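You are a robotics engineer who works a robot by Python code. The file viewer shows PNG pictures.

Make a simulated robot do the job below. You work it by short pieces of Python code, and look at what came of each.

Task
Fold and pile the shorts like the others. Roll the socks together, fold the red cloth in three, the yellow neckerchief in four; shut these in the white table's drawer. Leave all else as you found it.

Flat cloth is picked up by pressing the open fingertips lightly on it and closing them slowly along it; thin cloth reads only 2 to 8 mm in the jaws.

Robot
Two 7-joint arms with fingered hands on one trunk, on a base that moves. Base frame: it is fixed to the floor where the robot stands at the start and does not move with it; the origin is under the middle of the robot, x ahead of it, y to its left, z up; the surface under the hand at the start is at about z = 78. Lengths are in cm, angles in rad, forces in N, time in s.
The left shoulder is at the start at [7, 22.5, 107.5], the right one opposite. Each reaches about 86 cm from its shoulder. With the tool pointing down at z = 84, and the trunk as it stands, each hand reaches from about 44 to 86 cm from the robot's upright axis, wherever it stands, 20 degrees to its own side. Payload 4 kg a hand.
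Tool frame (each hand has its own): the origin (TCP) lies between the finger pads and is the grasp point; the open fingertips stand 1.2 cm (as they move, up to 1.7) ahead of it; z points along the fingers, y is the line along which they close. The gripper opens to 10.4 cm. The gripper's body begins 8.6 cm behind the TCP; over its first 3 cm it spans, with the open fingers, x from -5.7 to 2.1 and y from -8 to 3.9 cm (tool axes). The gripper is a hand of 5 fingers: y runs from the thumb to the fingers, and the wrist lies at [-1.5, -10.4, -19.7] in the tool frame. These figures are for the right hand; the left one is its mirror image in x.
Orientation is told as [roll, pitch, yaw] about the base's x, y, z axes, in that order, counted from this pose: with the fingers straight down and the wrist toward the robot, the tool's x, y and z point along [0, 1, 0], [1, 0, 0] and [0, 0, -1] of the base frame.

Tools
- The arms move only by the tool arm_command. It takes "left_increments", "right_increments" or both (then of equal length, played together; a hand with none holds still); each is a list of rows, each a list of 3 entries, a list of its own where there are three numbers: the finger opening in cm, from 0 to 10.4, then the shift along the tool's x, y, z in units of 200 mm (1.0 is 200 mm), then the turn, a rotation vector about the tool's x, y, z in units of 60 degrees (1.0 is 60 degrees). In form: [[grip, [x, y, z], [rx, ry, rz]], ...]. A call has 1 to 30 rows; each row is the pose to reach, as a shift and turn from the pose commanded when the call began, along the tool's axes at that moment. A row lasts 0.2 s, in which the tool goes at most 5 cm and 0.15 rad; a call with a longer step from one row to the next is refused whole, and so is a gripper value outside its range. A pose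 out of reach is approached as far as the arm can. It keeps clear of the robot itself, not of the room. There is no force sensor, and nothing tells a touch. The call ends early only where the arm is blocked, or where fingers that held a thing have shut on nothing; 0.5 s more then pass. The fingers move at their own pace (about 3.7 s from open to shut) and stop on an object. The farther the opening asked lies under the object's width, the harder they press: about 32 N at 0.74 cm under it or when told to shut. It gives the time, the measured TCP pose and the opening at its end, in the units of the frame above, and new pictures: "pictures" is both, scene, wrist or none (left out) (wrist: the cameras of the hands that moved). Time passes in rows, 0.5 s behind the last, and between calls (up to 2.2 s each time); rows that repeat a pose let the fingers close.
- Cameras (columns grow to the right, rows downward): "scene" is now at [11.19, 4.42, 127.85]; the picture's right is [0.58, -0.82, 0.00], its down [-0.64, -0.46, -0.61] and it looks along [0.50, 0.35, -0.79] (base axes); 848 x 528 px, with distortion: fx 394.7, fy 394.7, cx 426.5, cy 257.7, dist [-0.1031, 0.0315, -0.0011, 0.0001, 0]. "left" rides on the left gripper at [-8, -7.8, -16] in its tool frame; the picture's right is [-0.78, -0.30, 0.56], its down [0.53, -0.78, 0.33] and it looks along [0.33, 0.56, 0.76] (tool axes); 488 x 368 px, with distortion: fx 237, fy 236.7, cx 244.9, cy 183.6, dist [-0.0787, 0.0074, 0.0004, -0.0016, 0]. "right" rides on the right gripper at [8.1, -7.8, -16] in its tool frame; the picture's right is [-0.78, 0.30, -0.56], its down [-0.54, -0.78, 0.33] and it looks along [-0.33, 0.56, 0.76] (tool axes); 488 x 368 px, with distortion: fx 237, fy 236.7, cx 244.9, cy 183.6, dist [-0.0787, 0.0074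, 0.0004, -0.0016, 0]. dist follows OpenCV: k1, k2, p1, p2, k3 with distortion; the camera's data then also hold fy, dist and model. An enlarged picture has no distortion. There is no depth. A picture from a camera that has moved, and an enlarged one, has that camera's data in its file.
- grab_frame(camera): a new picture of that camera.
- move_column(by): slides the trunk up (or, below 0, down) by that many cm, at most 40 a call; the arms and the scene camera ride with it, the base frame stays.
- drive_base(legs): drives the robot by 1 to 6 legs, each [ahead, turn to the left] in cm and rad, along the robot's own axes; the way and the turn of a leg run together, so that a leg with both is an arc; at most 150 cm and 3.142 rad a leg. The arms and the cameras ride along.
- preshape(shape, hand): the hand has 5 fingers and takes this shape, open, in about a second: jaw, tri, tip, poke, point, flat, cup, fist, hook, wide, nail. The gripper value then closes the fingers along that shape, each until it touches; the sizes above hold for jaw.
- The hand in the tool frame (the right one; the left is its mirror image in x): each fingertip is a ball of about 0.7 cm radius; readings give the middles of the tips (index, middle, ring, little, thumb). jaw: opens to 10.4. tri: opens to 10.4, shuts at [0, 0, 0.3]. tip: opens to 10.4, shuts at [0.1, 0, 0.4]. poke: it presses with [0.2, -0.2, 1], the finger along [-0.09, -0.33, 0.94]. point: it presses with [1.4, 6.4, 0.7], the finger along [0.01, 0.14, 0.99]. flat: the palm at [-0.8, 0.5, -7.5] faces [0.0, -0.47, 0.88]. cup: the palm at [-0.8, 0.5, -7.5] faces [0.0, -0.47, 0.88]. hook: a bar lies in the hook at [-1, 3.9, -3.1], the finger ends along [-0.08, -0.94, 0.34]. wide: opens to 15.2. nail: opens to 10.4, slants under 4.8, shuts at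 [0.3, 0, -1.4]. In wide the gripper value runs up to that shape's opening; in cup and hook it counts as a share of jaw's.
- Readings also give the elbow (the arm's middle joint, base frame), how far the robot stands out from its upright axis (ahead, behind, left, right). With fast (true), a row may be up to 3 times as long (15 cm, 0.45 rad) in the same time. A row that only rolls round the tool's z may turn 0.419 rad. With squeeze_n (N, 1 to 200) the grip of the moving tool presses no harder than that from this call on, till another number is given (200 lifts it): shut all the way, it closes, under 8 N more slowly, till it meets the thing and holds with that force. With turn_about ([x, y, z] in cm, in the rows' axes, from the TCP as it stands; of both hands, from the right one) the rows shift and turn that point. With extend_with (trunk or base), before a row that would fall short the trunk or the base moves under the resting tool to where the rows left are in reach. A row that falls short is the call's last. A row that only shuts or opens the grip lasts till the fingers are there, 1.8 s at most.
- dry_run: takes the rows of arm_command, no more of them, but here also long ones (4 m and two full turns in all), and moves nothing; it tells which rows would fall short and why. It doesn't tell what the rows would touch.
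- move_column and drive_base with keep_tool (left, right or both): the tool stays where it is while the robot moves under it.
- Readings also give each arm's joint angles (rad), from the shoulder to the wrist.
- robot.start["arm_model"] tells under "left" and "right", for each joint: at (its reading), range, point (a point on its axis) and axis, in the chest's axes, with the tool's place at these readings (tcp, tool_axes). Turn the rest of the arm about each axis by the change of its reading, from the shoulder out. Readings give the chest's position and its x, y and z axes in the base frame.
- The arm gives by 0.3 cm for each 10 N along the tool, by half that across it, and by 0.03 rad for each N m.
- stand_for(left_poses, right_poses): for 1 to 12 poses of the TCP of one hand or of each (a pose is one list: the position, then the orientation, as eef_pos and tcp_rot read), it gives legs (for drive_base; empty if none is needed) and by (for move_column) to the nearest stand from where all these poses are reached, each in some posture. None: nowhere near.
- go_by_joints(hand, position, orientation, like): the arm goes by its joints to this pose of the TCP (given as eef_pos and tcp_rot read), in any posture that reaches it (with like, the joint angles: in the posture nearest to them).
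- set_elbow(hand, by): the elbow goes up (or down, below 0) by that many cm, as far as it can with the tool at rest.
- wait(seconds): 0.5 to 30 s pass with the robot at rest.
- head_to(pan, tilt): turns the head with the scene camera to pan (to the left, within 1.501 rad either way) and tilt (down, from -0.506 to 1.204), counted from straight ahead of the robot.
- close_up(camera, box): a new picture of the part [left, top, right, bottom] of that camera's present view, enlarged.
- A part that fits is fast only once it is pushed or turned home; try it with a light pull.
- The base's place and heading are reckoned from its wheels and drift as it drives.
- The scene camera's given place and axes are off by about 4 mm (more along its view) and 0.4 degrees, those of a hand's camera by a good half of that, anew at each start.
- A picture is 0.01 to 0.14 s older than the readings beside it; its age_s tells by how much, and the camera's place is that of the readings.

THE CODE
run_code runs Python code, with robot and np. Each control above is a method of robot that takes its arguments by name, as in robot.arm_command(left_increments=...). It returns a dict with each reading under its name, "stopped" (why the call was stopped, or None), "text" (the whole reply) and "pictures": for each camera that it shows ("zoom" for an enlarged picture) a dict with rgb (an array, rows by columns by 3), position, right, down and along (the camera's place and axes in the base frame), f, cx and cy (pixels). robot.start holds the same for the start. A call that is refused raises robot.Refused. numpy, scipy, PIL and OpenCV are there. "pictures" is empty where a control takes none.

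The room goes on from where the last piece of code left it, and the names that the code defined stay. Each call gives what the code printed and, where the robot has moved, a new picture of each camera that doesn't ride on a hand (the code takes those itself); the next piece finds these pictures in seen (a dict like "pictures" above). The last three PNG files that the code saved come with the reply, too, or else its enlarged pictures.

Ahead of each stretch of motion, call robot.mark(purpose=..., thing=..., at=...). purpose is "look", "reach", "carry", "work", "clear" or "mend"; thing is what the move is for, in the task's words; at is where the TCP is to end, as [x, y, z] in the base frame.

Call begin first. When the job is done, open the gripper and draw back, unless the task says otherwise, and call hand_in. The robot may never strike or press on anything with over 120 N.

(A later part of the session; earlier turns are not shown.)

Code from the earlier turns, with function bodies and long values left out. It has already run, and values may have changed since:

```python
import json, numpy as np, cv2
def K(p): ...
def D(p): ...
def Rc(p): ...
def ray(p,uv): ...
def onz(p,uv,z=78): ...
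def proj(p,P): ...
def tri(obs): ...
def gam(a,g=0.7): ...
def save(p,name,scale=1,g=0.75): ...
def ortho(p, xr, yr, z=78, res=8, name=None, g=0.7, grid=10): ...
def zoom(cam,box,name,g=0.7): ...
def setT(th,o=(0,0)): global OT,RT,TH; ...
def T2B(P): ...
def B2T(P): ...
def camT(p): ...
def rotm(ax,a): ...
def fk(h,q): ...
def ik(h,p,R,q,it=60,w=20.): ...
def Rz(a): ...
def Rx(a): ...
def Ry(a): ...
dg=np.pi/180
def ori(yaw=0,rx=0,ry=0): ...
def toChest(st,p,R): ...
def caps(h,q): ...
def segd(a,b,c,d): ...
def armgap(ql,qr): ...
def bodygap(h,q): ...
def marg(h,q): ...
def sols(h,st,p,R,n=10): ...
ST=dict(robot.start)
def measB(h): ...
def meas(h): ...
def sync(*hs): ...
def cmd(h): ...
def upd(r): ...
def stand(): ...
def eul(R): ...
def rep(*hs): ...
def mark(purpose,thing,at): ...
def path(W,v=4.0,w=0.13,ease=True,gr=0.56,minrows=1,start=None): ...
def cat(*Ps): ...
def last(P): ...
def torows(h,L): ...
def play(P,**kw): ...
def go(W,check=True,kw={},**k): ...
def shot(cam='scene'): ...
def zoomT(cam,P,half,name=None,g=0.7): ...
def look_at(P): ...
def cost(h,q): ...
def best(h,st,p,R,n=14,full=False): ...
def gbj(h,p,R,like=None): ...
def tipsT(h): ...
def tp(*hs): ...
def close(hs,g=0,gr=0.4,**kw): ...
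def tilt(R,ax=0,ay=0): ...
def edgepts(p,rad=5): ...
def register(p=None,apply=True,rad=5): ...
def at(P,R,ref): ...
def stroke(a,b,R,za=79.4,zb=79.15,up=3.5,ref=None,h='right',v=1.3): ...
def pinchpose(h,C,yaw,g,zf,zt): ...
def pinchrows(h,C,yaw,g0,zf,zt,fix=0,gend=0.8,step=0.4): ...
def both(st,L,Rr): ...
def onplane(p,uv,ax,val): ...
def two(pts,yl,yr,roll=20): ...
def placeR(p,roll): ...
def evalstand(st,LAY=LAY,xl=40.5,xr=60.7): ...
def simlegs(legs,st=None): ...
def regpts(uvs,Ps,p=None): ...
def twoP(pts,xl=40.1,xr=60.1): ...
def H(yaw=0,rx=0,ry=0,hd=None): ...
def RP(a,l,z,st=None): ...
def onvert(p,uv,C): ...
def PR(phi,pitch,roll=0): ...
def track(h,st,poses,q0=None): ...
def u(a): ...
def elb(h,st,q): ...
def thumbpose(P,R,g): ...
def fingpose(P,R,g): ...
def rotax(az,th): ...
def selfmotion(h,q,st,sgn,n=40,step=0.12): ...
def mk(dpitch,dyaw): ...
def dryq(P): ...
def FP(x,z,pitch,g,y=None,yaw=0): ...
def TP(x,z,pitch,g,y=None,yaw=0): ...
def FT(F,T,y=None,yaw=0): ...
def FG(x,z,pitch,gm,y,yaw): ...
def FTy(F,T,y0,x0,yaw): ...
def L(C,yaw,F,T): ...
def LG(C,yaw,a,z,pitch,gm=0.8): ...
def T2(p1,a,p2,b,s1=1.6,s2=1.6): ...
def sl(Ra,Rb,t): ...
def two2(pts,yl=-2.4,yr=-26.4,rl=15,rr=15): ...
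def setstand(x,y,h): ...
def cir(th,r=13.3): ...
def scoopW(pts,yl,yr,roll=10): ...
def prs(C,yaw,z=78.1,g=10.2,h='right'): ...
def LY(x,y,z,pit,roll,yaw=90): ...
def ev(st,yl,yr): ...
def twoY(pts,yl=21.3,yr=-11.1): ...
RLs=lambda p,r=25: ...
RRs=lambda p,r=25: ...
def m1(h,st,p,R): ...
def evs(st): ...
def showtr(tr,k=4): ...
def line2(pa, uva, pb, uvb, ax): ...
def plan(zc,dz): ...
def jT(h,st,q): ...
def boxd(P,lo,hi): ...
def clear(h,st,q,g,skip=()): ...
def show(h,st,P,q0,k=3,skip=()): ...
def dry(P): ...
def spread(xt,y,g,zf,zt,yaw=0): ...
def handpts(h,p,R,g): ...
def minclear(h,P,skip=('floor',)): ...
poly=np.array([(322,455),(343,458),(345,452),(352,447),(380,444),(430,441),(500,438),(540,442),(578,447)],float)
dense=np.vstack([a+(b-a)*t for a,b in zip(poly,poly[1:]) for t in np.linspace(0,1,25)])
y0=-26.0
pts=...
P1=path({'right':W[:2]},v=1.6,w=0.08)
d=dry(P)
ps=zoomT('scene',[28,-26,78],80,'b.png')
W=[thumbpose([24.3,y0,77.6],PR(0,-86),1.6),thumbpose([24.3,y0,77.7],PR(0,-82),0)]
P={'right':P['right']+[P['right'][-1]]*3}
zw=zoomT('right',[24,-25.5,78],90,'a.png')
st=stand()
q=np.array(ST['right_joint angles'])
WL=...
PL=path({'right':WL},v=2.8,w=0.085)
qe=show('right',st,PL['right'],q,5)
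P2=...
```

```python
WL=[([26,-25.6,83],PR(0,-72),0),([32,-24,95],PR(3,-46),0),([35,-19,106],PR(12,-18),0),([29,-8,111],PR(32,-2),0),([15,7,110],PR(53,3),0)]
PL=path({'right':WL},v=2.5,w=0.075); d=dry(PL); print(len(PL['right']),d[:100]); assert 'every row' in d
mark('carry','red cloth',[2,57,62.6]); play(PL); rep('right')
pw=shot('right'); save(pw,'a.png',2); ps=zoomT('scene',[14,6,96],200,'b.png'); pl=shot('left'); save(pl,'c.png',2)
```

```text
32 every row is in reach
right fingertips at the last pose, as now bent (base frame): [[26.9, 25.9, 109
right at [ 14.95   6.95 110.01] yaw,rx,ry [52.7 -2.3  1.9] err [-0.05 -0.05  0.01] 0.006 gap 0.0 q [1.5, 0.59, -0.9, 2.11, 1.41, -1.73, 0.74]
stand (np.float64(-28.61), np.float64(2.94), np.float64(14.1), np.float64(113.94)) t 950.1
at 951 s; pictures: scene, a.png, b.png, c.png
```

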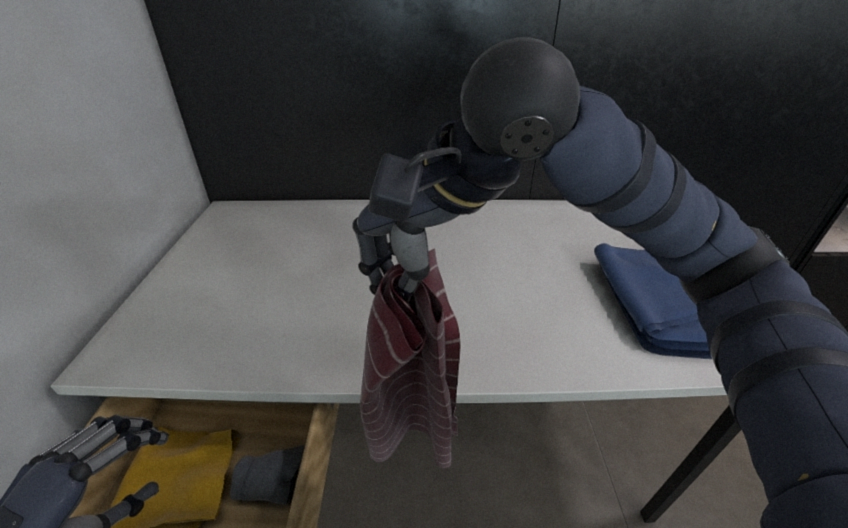

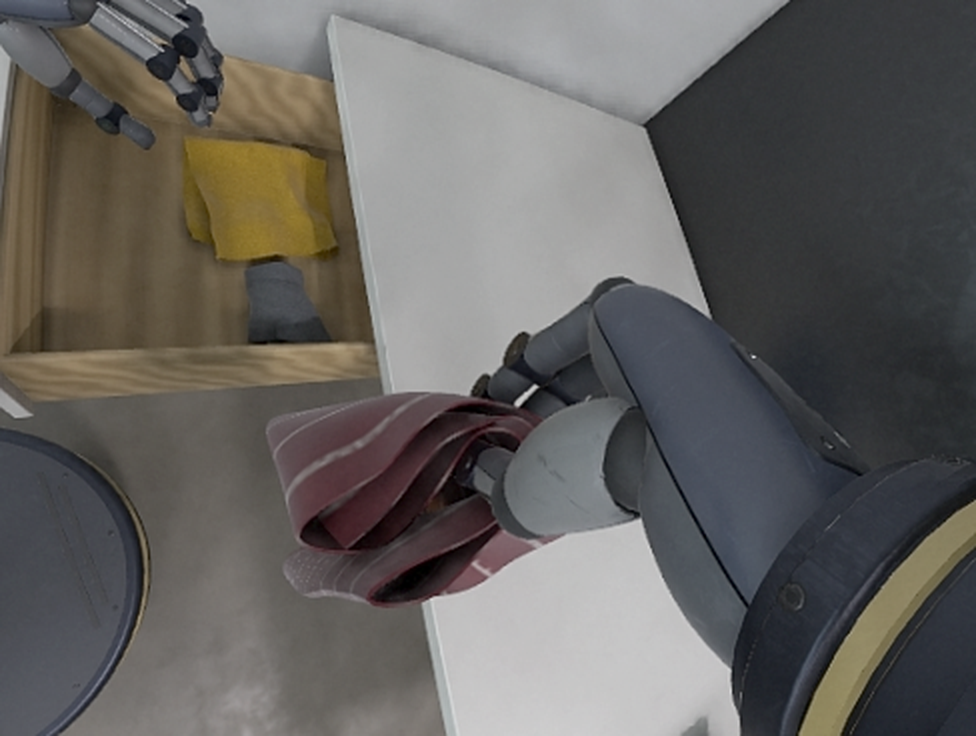

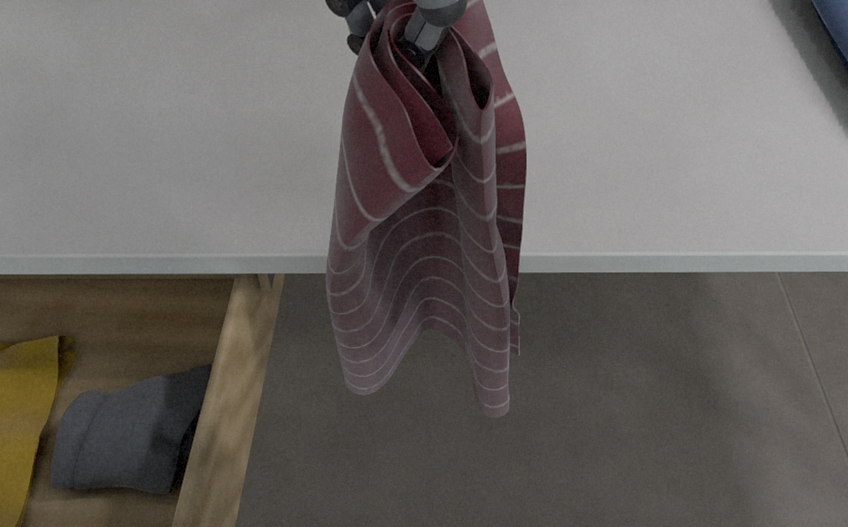

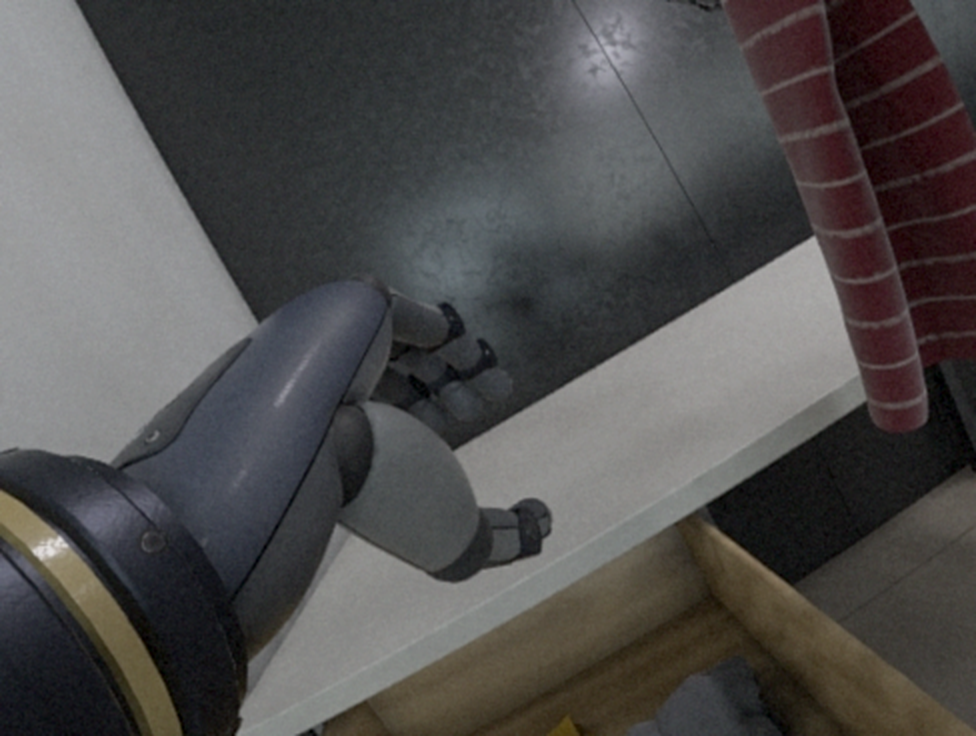

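```python
print('L tube',T2(ps,(362,393),pl,(897,431),1,2),'R tube',T2(ps,(493,416),pw,(290,578),1,2))
for zz in (78,80): print(zz,[onz(ps,u_,zz).round(1).tolist() for u_ in [(362,393),(430,330),(493,416),(519,353)]])
print('top L',T2(ps,(440,165),pw,(320,548),1,2),'top R',T2(ps,(483,108),pw,(375,603),1,2))
print(tipsT('right').round(2))
zw=zoomT('right',[15,7,110],70,'a.png'); z3=zoomT('scene',[15,7,108],70,'b.png')
```

```text
L tube (array([14.41, 11.53, 78.64]), [0.39, 0.39]) R tube (array([12.16,  1.26, 79.46]), [0.49, 0.49])
78 [[14.4, 11.4, 78.0], [19.3, 6.4, 78.0], [12.7, 1.7, 78.0], [17.4, -0.5, 78.0]]
80 [[13.4, 11.1, 80.0], [18.2, 6.4, 80.0], [11.8, 1.8, 80.0], [16.3, -0.4, 80.0]]
top L (array([  7.97,   5.  , 110.45]), [0.04, 0.04]) top R (array([  8.55,   3.31, 113.24]), [0.21, 0.21])
[[ 15.15   8.24 109.51]
 [ 15.91   6.45 109.54]
 [ 17.14   5.31 110.04]
 [ 18.55   4.53 111.16]
 [ 14.28   6.75 110.04]]
at 952 s; pictures: a.png, b.png
```

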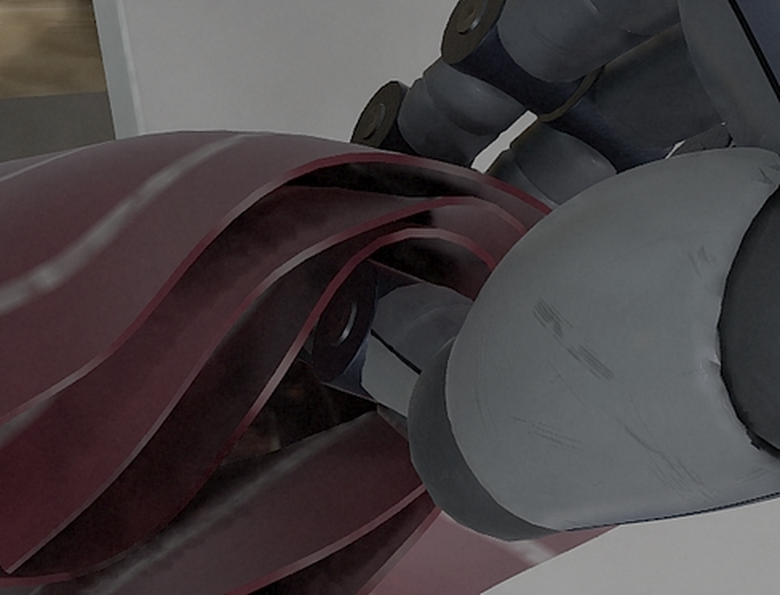

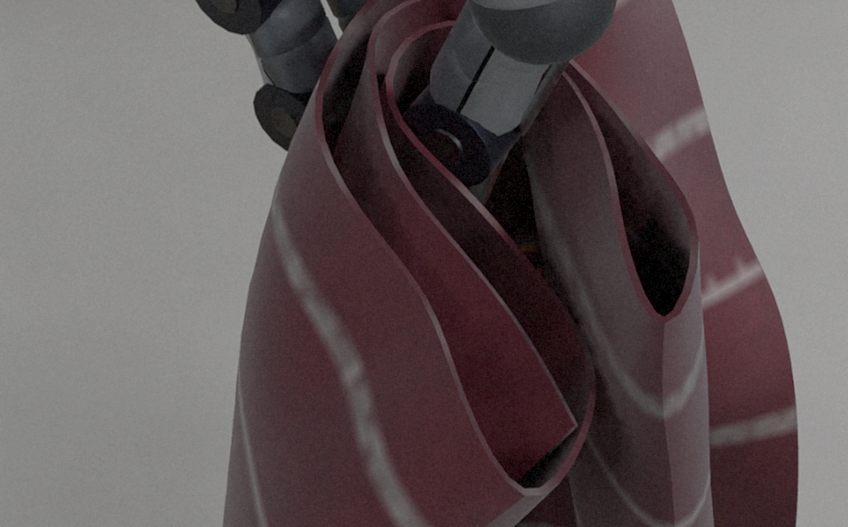

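```python
mark('carry','red cloth',[2,57,62.6])
r=upd(robot.drive_base(legs=[[0,38*dg]])); sync()
raw=robot.grab_frame(camera='scene')['pictures']['scene']; register(camT(raw),rad=3.5,apply=False); rep()
st=stand(); q=np.array(ST['right_joint angles'])
P=path({'right':[([2,31,106],PR(132,3),0)]},v=2,w=0.07); print(dry(P)[:200]); qe=show('right',st,P['right'],q,4)
s2=(st[0],st[1],st[2],100.5)
P2=path({'right':[([2,36,85],PR(130,4),0),([2,48,72],PR(120,7),0),([2,57,62.6],PR(108,8),0)]},start={'right':([2,31,92.5],PR(132,3),0)},v=3)
show('right',s2,P2['right'],qe,4)
ps=zoomT('scene',[3,32,92],200,'b.png'); pw=shot('right'); save(pw,'a.png',2)
```

```text
reg dX,dY,deg [ 1.88 -0.05] 1.78 {'near': (29, -0.01), 'far': (1, 0.37), 'right': (0, 9.0), 'left': (3, -0.01)}
left at [-21.16  48.53  93.88] yaw,rx,ry [ 14.8  10.8 -51.3] err [0. 0. 0.] 0.0 gap 4.56 q [-0.24, 1.77, -0.65, 2.41, 1.59, 0.81, -0.38]
right at [  3.77  32.45 109.95] yaw,rx,ry [90.3 -2.8  0.2] err [0. 0. 0.] 0.0 gap 0.0 q [1.49, 0.59, -0.89, 2.11, 1.41, -1.72, 0.73]
stand (np.float64(-28.58), np.float64(2.94), np.float64(51.18), np.float64(113.94)) t 954.8
every row is in reach
right fingertips at the last pose, as now bent (base frame): [[6.4, 44.7, 105.6], [8.0, 45.6, 105.5], [9.0, 46.9, 106.0], [9.7, 48.4, 107.2], [7.7, 44.0, 105.9]]
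0 [  4.  32. 110.] [1.48, 0.6, -0.89, 2.11, 1.41, -1.71, 0.71] e 0.0 elb [ 24.   5. 113.] body 16.4 ('top', 25, 29.3)
4 [  3.  32. 109.] [1.42, 0.62, -0.86, 2.1, 1.49, -1.64, 0.46] e 0.0 elb [ 25.   5. 111.] body 16.1 ('top', 25, 27.5)
8 [  2.  31. 107.] [1.35, 0.62, -0.84, 2.07, 1.59, -1.6, 0.18] e 0.0 elb [ 24.   4. 109.] body 16.7 ('top', 25, 25.8)
12 [  2.  31. 106.] [1.31, 0.61, -0.83, 2.05, 1.66, -1.6, -0.02] e 0.0 elb [ 24.   5. 108.] body 17.6 ('top', 25, 24.7)
0 [ 2. 31. 92.] [1.3, 0.6, -0.84, 2.04, 1.64, -1.58, -0.03] e 0.0 elb [24.  5. 94.] body 17.8 ('top', 25, 10.8)
4 [ 2. 37. 83.] [1.18, 0.51, -0.99, 1.9, 1.41, -1.46, -0.11] e 0.0 elb [22.  7. 90.] body 21.2 ('top', 25, 7.4)
8 [ 2. 45. 75.] [1.13, 0.33, -1.11, 1.6, 1.22, -1.33, -0.14] e 0.0 elb [19. 11. 88.] body 26.5 ('top', 25, 6.7)
12 [ 2. 53. 67.] [1.09, 0.11, -1.19, 1.18, 1.08, -1.15, -0.16] e 0.0 elb [13. 16. 86.] body 26.1 ('wL', 6, 3.9)
15 [ 2. 57. 63.] [1.09, -0.05, -1.2, 0.87, 1.04, -1.03, -0.18] e 0.0 elb [ 9. 19. 86.] body 23.3 ('wL', 8, -0.1)
at 956 s; pictures: scene, b.png, a.png
```

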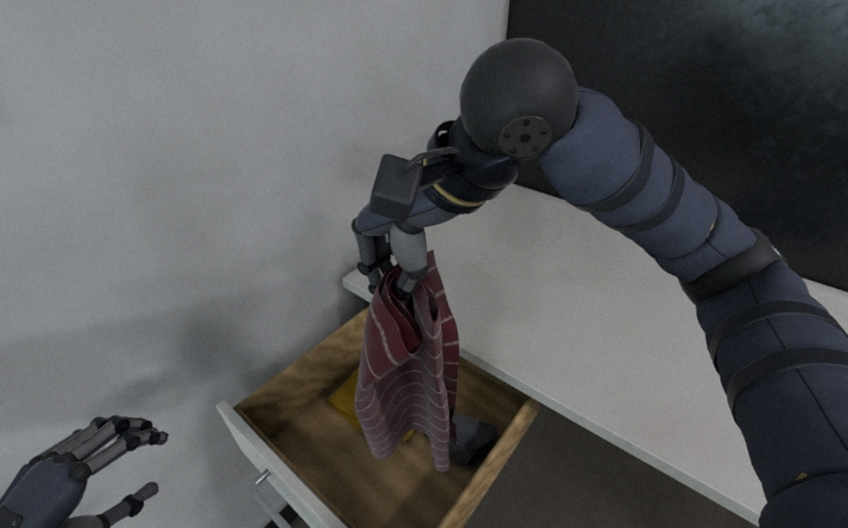

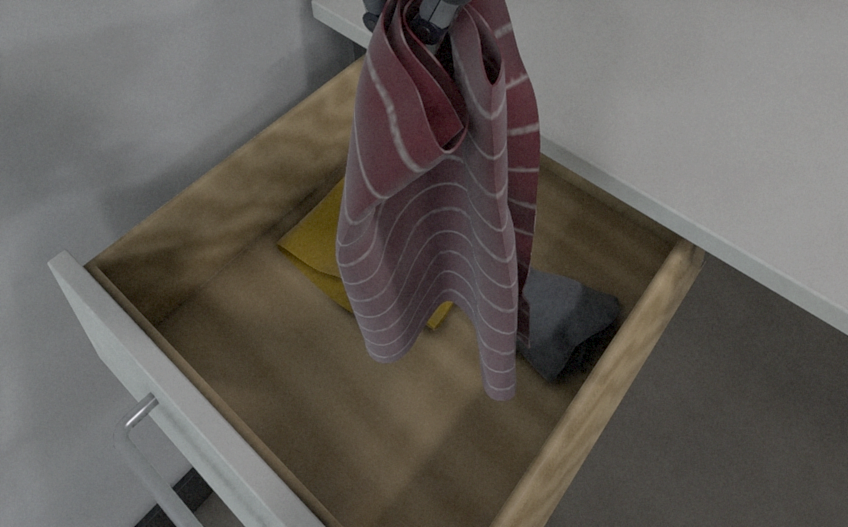

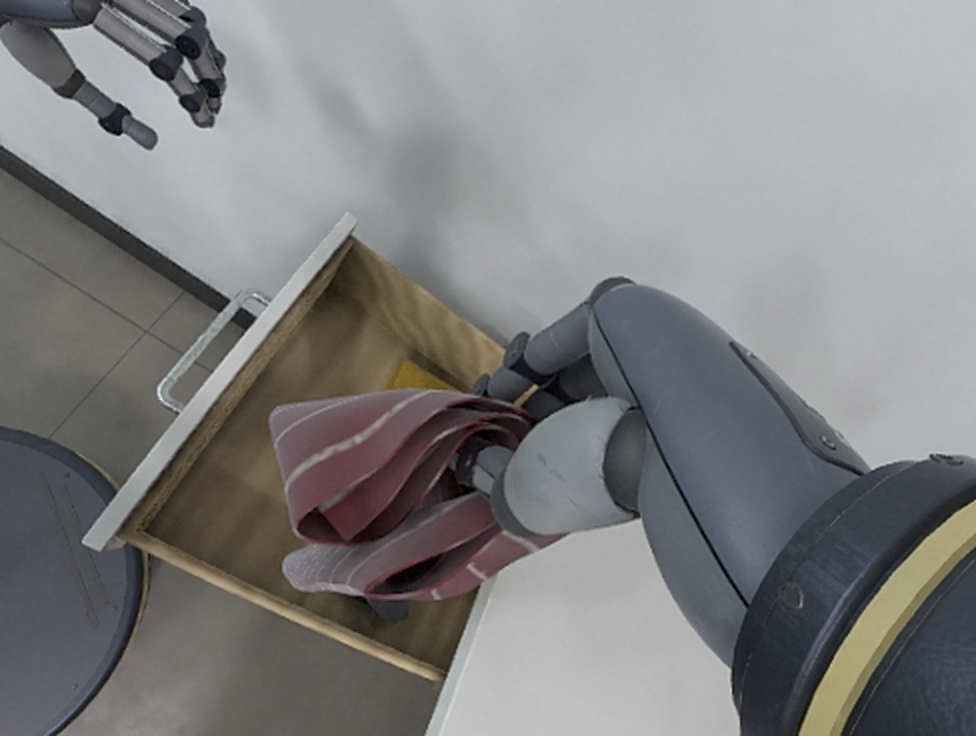

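```python
def chk():
    print('panel far corner wrist',onz(pw,np.array((348,212))/2,75).round(1),'(-10.6,65.7)  near',onz(pw,np.array((84,543))/2,75).round(1))
    print('inner top corner',onz(pw,np.array((352,240))/2,73).round(1),'(-8.4,64.0)')
    print('edge wrist',[onz(pw,np.array(u_)/2,78).round(1).tolist() for u_ in [(496,577),(436,734)]])
    print('edge scene',[onz(ps,u_,78).round(1).tolist() for u_ in [(545,141),(845,320)]],'panel scene',onz(ps,(63,251),75).round(1),'(-9.2,66.2)')
    print('yellow C',onz(ps,(278,245),61).round(1))
chk(); print(ray(ps,(100,100)))
z3=zoomT('scene',[0,60,72],90,'a.png'); z4=zoomT('right',[24,22,78],60,'b.png')
```

```text
panel far corner wrist [-9.5 66.4 75. ] (-10.6,65.7)  near [-10.5  21.9  75. ]
inner top corner [-7.1 64.6 73. ] (-8.4,64.0)
edge wrist [[26.4, 34.3, 78.0], [25.5, 18.2, 78.0]]
edge scene [[26.7, 37.7, 78.0], [25.5, 8.7, 78.0]] panel scene [-7.8 66.7 75. ] (-9.2,66.2)
yellow C [ 9.4 60.7 61. ]
[[ 0.24177622  0.72316841 -0.64697119]]
at 957 s; pictures: a.png, b.png
```

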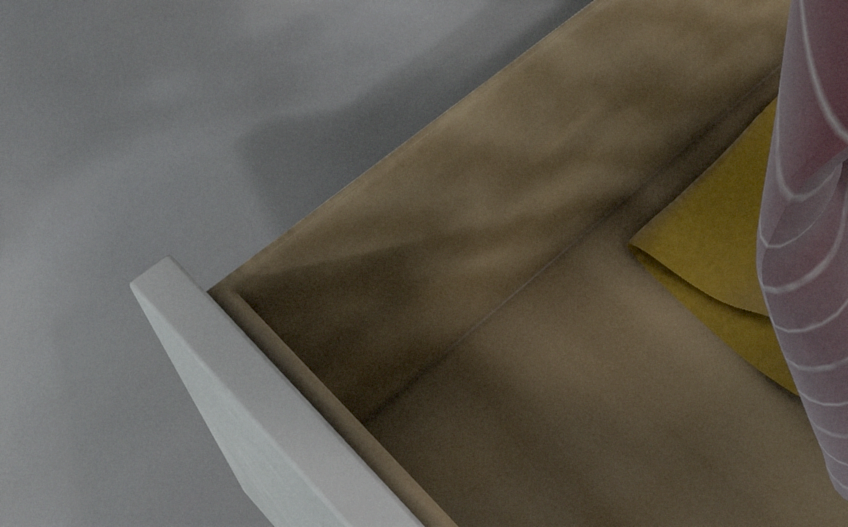

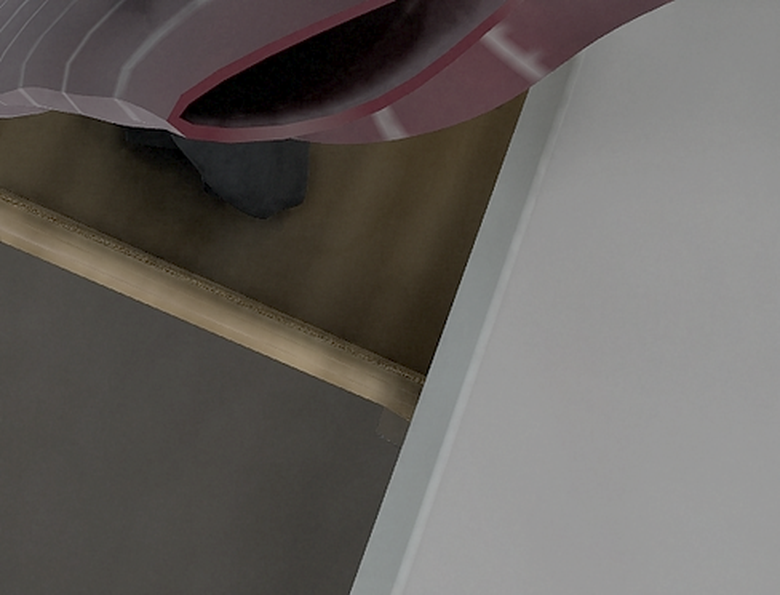

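```python
setstand(-27.75,1.7,53.1); sync(); print(cmd('right')[0])
P=path({'right':[([1.5,29.3,106.3],PR(135,3),0)]},v=1.5,w=0.065); d=dry(P); print(d[:80]); assert 'every row' in d
mark('carry','red cloth',[1.7,56.3,62.6]); play(P)
ps=zoomT('scene',[2,30,88],190,None); pw=shot('right'); pl=shot('left'); save(ps,'b.png',1); save(pw,'a.png',2); save(pl,'c.png',2); rep('right')
```

```text
[  3.5903399   32.28107903 109.95      ]
every row is in reach
right fingertips at the last pose, as now bent (base frame
right at [  1.45  29.35 106.31] yaw,rx,ry [135.1  -2.1  -2.1] err [-0.05  0.05  0.01] 0.001 gap 0.0 q [1.31, 0.62, -0.8, 2.09, 1.69, -1.61, -0.01]
stand (np.float64(-27.78), np.float64(1.72), np.float64(53.07), np.float64(113.94)) t 960.0
at 961 s; pictures: scene, b.png, a.png, c.png
```

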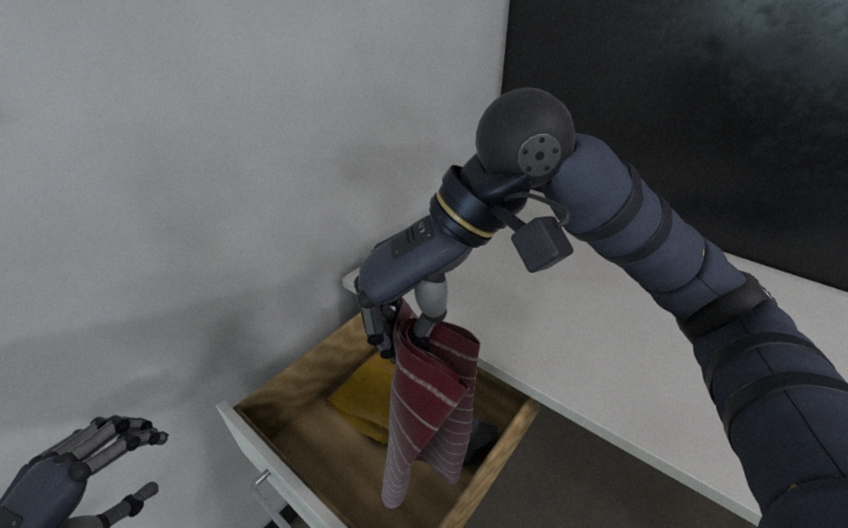

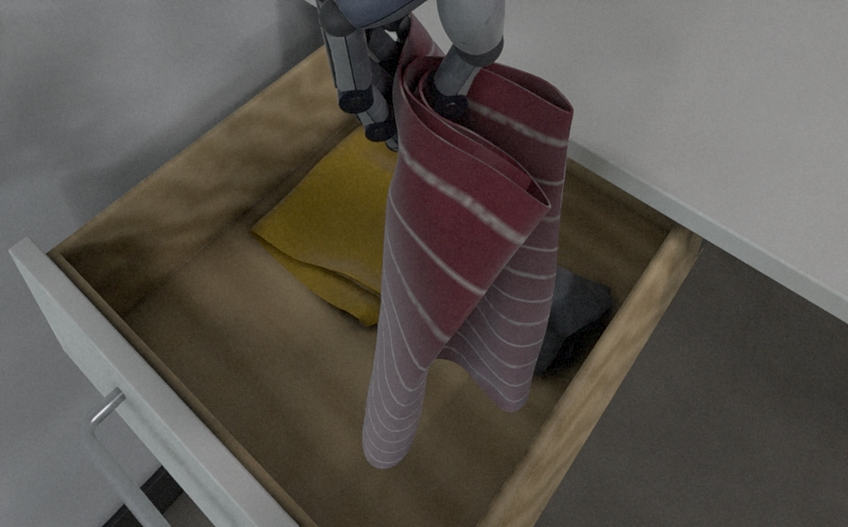

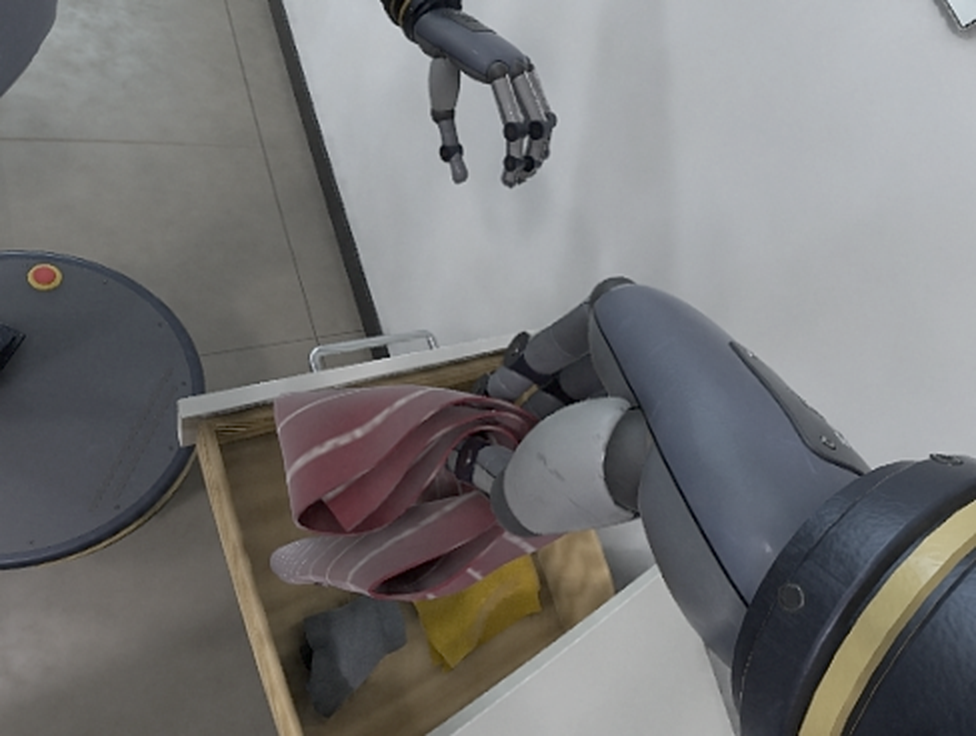

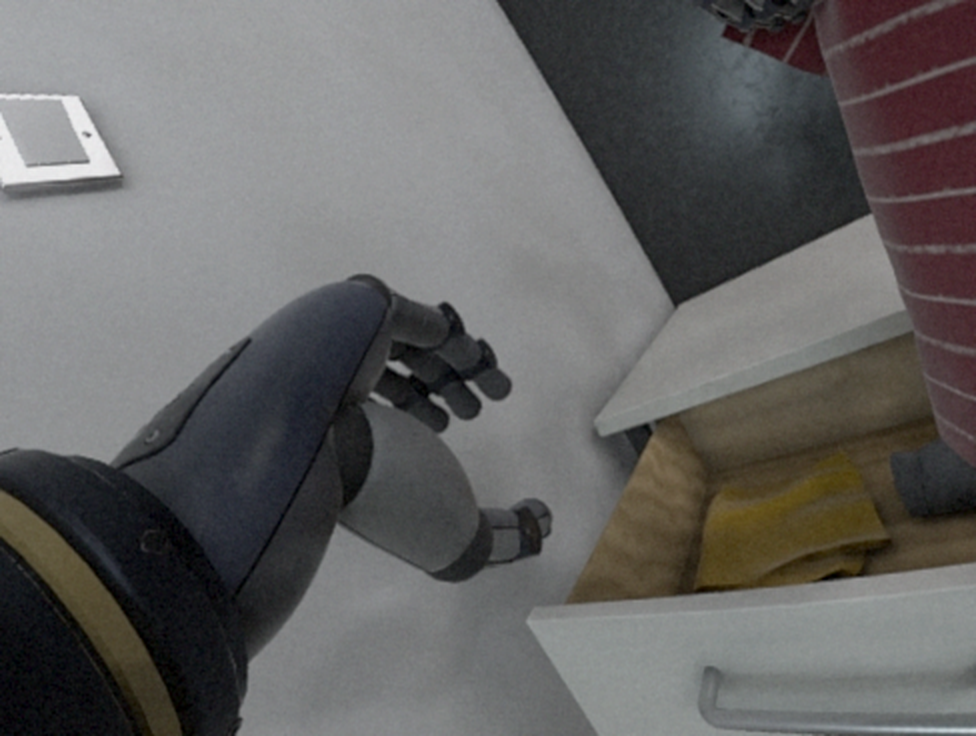

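```python
print('R tube',T2(ps,(514,410),pw,(275,566),1,2))
for zz in (75,76): print(zz,[onz(ps,u_,zz).round(1).tolist() for u_ in [(385,467),(440,358),(514,410)]])
print('right wall inner top',[onz(pw,np.array(u_)/2,73).round(1).tolist() for u_ in [(218,445),(300,730)]],'front inner top',[onz(pw,np.array(u_)/2,73).round(1).tolist() for u_ in [(218,428),(470,372)]])
print('scene: right wall inner',[onz(ps,u_,73).round(1).tolist() for u_ in [(672,232),(478,525)]],'left',[onz(ps,u_,73).round(1).tolist() for u_ in [(64,256),(320,52)]],'yellow',[onz(ps,u_,61).round(1).tolist() for u_ in [(251,230),(365,325)]])
p2=zoomT('scene',[2,30,88],190,None); print(np.abs(p2['rgb'].astype(int)-ps['rgb']).mean())
```

```text
R tube (array([ 5.7 , 25.28, 75.33]), [0.13, 0.13])
75 [[-2.7, 30.2, 75.0], [5.3, 32.0, 75.0], [5.8, 25.5, 75.0]]
76 [[-2.9, 29.9, 76.0], [4.9, 31.6, 76.0], [5.4, 25.3, 76.0]]
right wall inner top [[-6.3, 23.5, 73.0], [20.3, 23.5, 73.0]] front inner top [[-7.8, 23.9, 73.0], [-7.5, 53.2, 73.0]]
scene: right wall inner [[27.4, 23.8, 73.0], [-0.8, 23.6, 73.0]] left [[-7.6, 63.5, 73.0], [23.5, 64.8, 73.0]] yellow [[8.3, 60.8, 61.0], [8.5, 44.3, 61.0]]
2.334540176387049
at 961 s; pictures: 1672_zoom.png
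```

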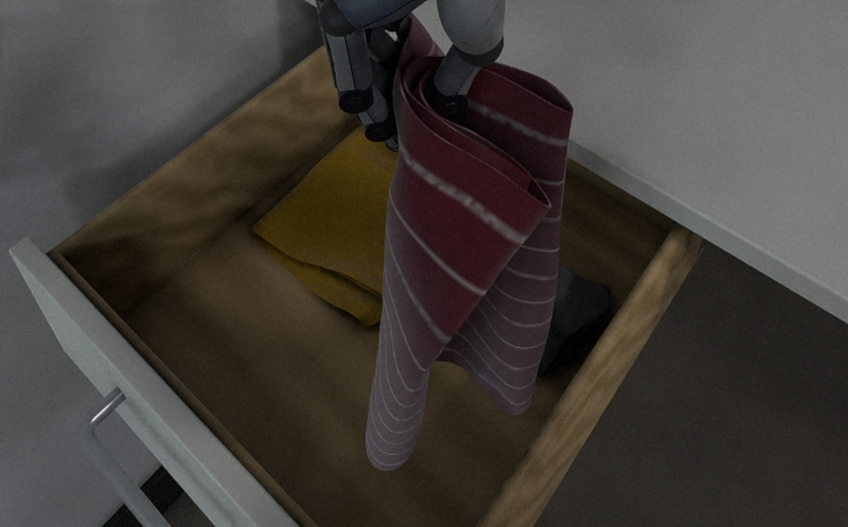

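```python
mark('carry','red cloth',[1.3,56,62.8])
upd(robot.move_column(by=-13)); sync(); rep('right')
W0=[([-1.0,26.3,92.6],PR(146,3),0)]
W=[([-0.9,27.3,90.2],PR(146,3),0),([-0.5,33,85.5],PR(142,4),0),([0.2,41,79.3],PR(134,5),0),([0.8,48.5,72.3],PR(124,6),0)]
P0=path({'right':W0},v=1,w=0.05); P0={'right':P0['right']+[P0['right'][-1]]}
P1=path({'right':W},v=1.7,w=0.06,start=last(P0)); P=cat(P0,P1)
d=dry(P); print(d[:80],minclear('right',P),len(P['right'])); assert 'every row' in d
play(P); rep('right')
pw=shot('right'); save(pw,'a.png',2); ps=zoomT('scene',[1,40,65],150,'b.png',g=0.55)
```

```text
right at [ 1.5  29.32 93.37] yaw,rx,ry [135.   -2.1  -2.1] err [0. 0. 0.] 0.0 gap 0.0 q [1.31, 0.62, -0.81, 2.09, 1.7, -1.61, -0.01]
stand (np.float64(-27.79), np.float64(1.69), np.float64(53.07), np.float64(100.92)) t 962.9
every row is in reach
right fingertips at the last pose, as now bent (base frame (5.6, 'front', 25, 5) 27
right at [ 0.72 48.44 72.19] yaw,rx,ry [124.2  -5.1  -3.5] err [-0.08 -0.06 -0.11] 0.003 gap 0.0 q [1.09, 0.23, -1.12, 1.44, 1.16, -1.28, -0.2]
stand (np.float64(-27.79), np.float64(1.73), np.float64(53.07), np.float64(100.93)) t 968.8
at 970 s; pictures: scene, a.png, b.png
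```

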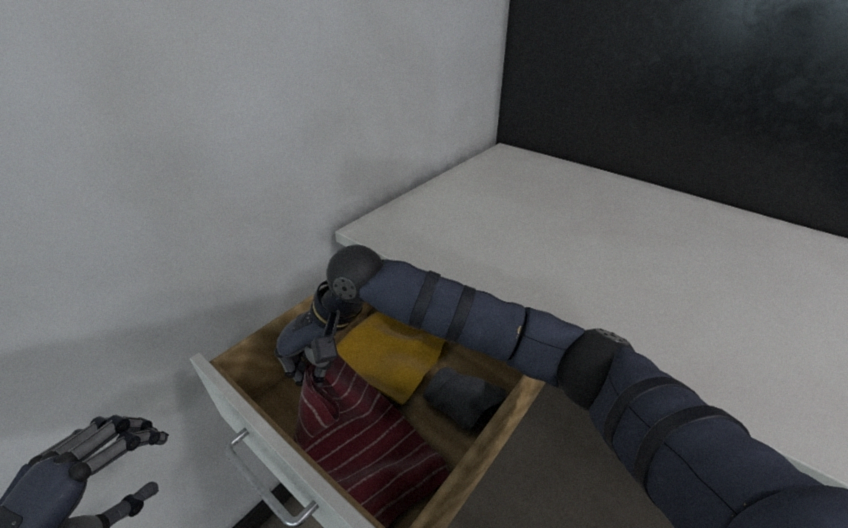

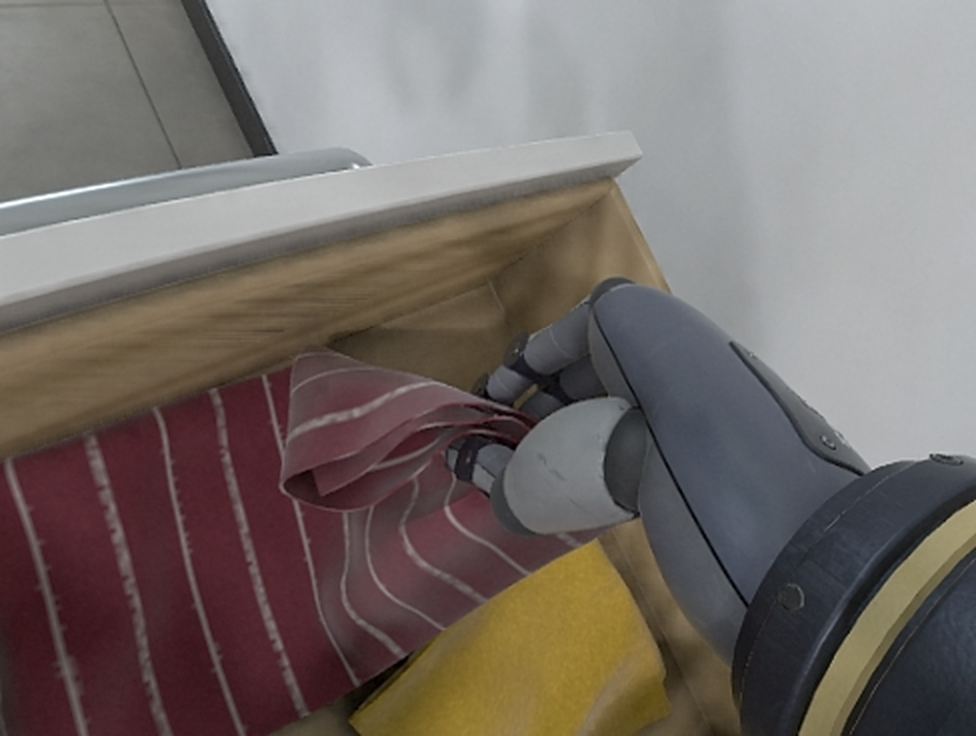

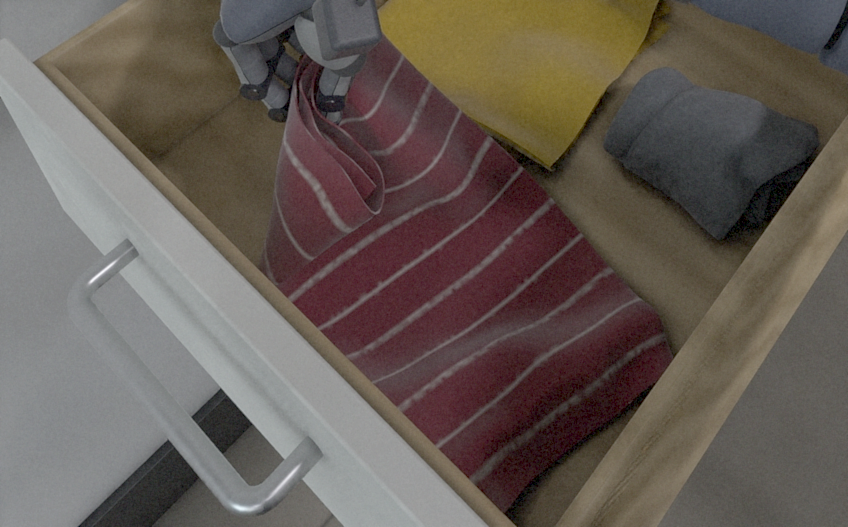

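```python
for u_ in [(505,510),(560,465),(620,415),(672,362),(660,315),(590,240),(520,165),(265,270)]: print(u_,onz(ps,u_,61).round(1))
print('L top',T2(ps,(382,210),pw,(300,500),1,2), 'L bend',T2(ps,(263,265),pw,(305,352),1,2))
for u_ in [(10,460),(92,434),(157,408),(214,389),(265,374),(360,685),(305,718)]: print('w',u_,onz(pw,np.array(u_)/2,61.3).round(1))
zw=zoomT('right',[0,34,61],120,'a.png',g=0.6)
ortho(ps,(-10,25),(22,66),61,18,'b.png',grid=5,g=0.5);
```

```text
(505, 510) [-4.9 29.  61. ]
(560, 465) [-1.4 28.2 61. ]
(620, 415) [ 2.6 27.2 61. ]
(672, 362) [ 6.8 26.6 61. ]
(660, 315) [ 8.6 28.8 61. ]
(590, 240) [ 9.6 35.2 61. ]
(520, 165) [10.8 42.5 61. ]
(265, 270) [-4.9 50.  61. ]
L top (array([-1.08, 41.59, 71.33]), [0.25, 0.25]) L bend (array([-6.48, 44.86, 69.59]), [0.2, 0.2])
w (10, 460) [-8.2 33.1 61.3]
w (92, 434) [-7.9 36.3 61.3]
w (157, 408) [-7.9 39.2 61.3]
w (214, 389) [-7.8 42.  61.3]
w (265, 374) [-7.6 44.6 61.3]
w (360, 685) [ 9.7 41.6 61.3]
w (305, 718) [ 9.3 38.6 61.3]
at 970 s; pictures: a.png, b.png
```

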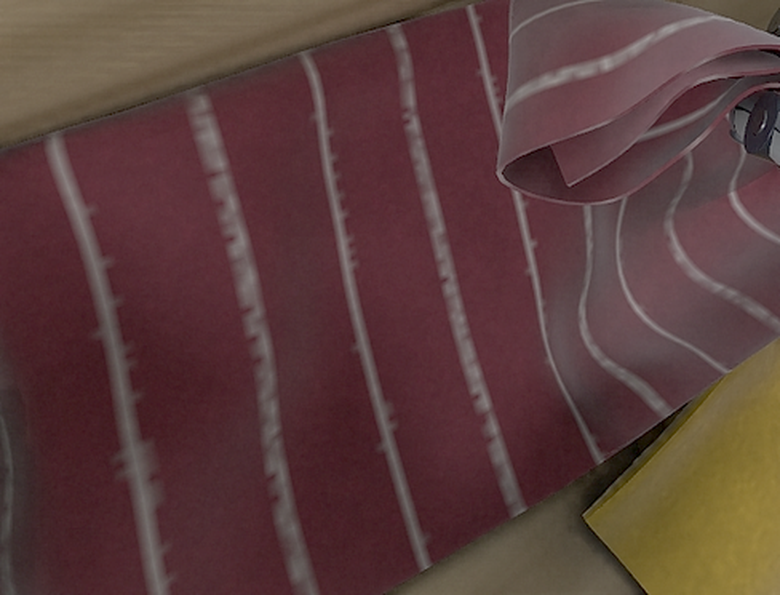

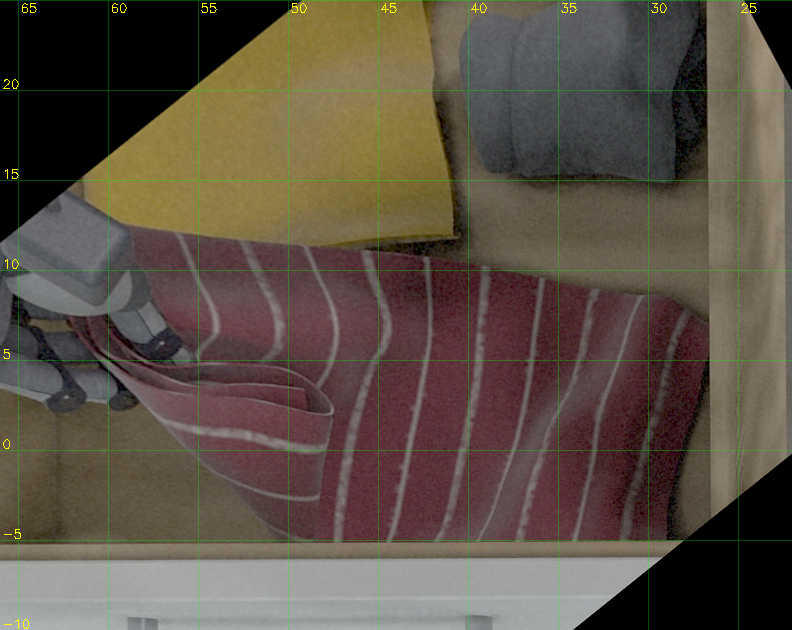

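```python
W=[([1.2,53.2,67.3],PR(100,8),0),([1.4,56.8,62.9],PR(78,9),0)]
P=path({'right':W},v=1.5,w=0.07); d=dry(P); print(d[:80],minclear('right',P),len(P['right'])); assert 'every row' in d and minclear('right',P)[0]>0.4
play(P); rep('right')
pw=shot('right'); save(pw,'a.png',2); ps=zoomT('scene',[1,45,63],130,'b.png',g=0.55)
```

```text
every row is in reach
right fingertips at the last pose, as now bent (base frame (1.0, 'wL', 13, 7) 14
right at [ 1.34 56.77 62.79] yaw,rx,ry [77.8 -9.   1.9] err [-0.06 -0.03 -0.11] 0.003 gap 0.0 q [1.1, -0.05, -1.3, 0.96, 0.76, -1.11, 0.6]
stand (np.float64(-27.79), np.float64(1.71), np.float64(53.07), np.float64(100.92)) t 972.9
at 973 s; pictures: scene, a.png, b.png
```

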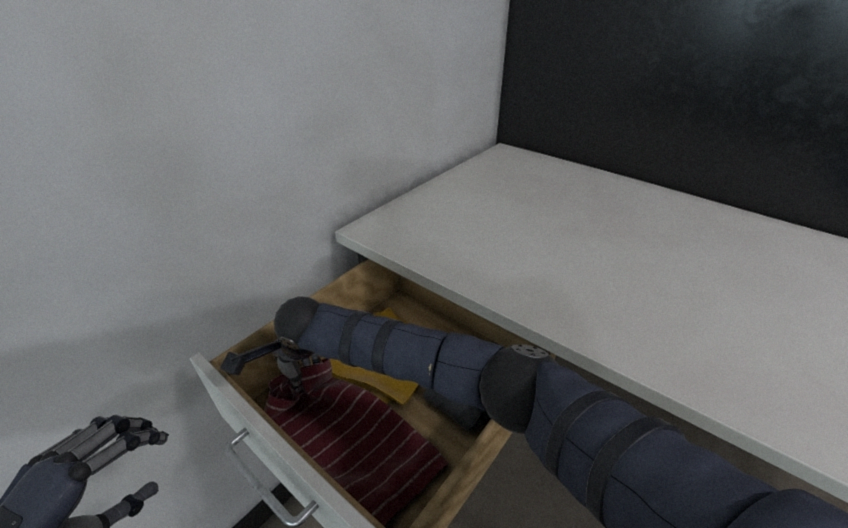

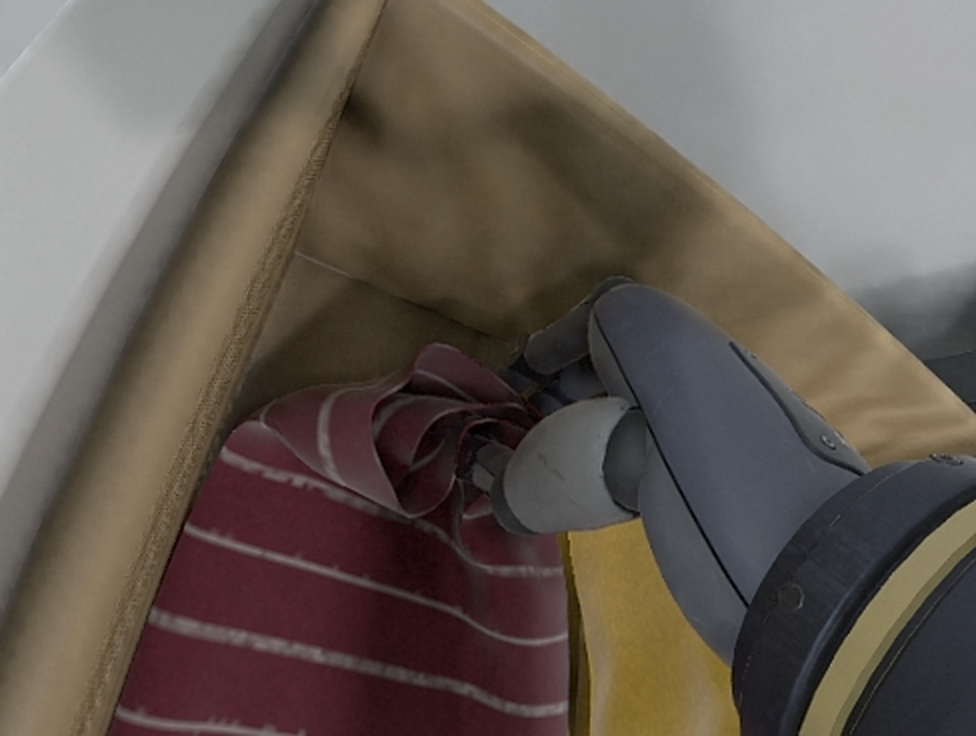

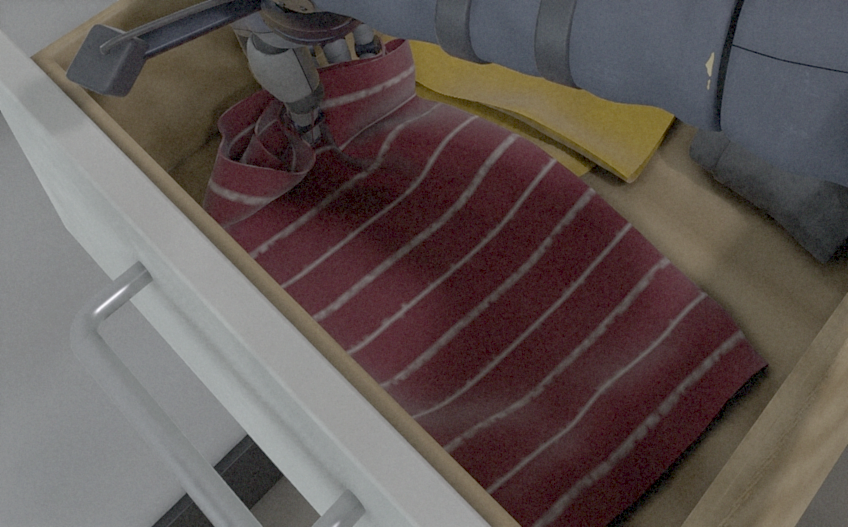

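```python
W=[([1.3,56.9,63.0],PR(78,7),2.4),([1.0,57.3,66.5],PR(80,6),3.0),([2,55,74],PR(88,0),3.4)]
P=path({'right':W},v=1.8,w=0.08,gr=0.45); d=dry(P); print(d[:80],minclear('right',P)); assert 'every row' in d and minclear('right',P)[0]>0.3
mark('clear','red cloth',W[-1][0]); play(P); rep('right')
pw=shot('right'); save(pw,'a.png',2); ps=zoomT('scene',[1,48,62],120,'b.png',g=0.55); zw=zoomT('right',[0,56,62],110,'c.png',g=0.55)
```

```text
every row is in reach
right fingertips at the last pose, as now bent (base frame (0.4, 'wL', 7, 5)
right at [ 1.95 54.98 73.99] yaw,rx,ry [87.9 -0.1 -0.2] err [-0.05 -0.02 -0.01] 0.004 gap 3.35 q [1.25, 0.17, -1.33, 1.38, 0.87, -1.13, 0.6]
stand (np.float64(-27.8), np.float64(1.72), np.float64(53.07), np.float64(100.87)) t 976.3
at 976 s; pictures: scene, a.png, b.png, c.png
```

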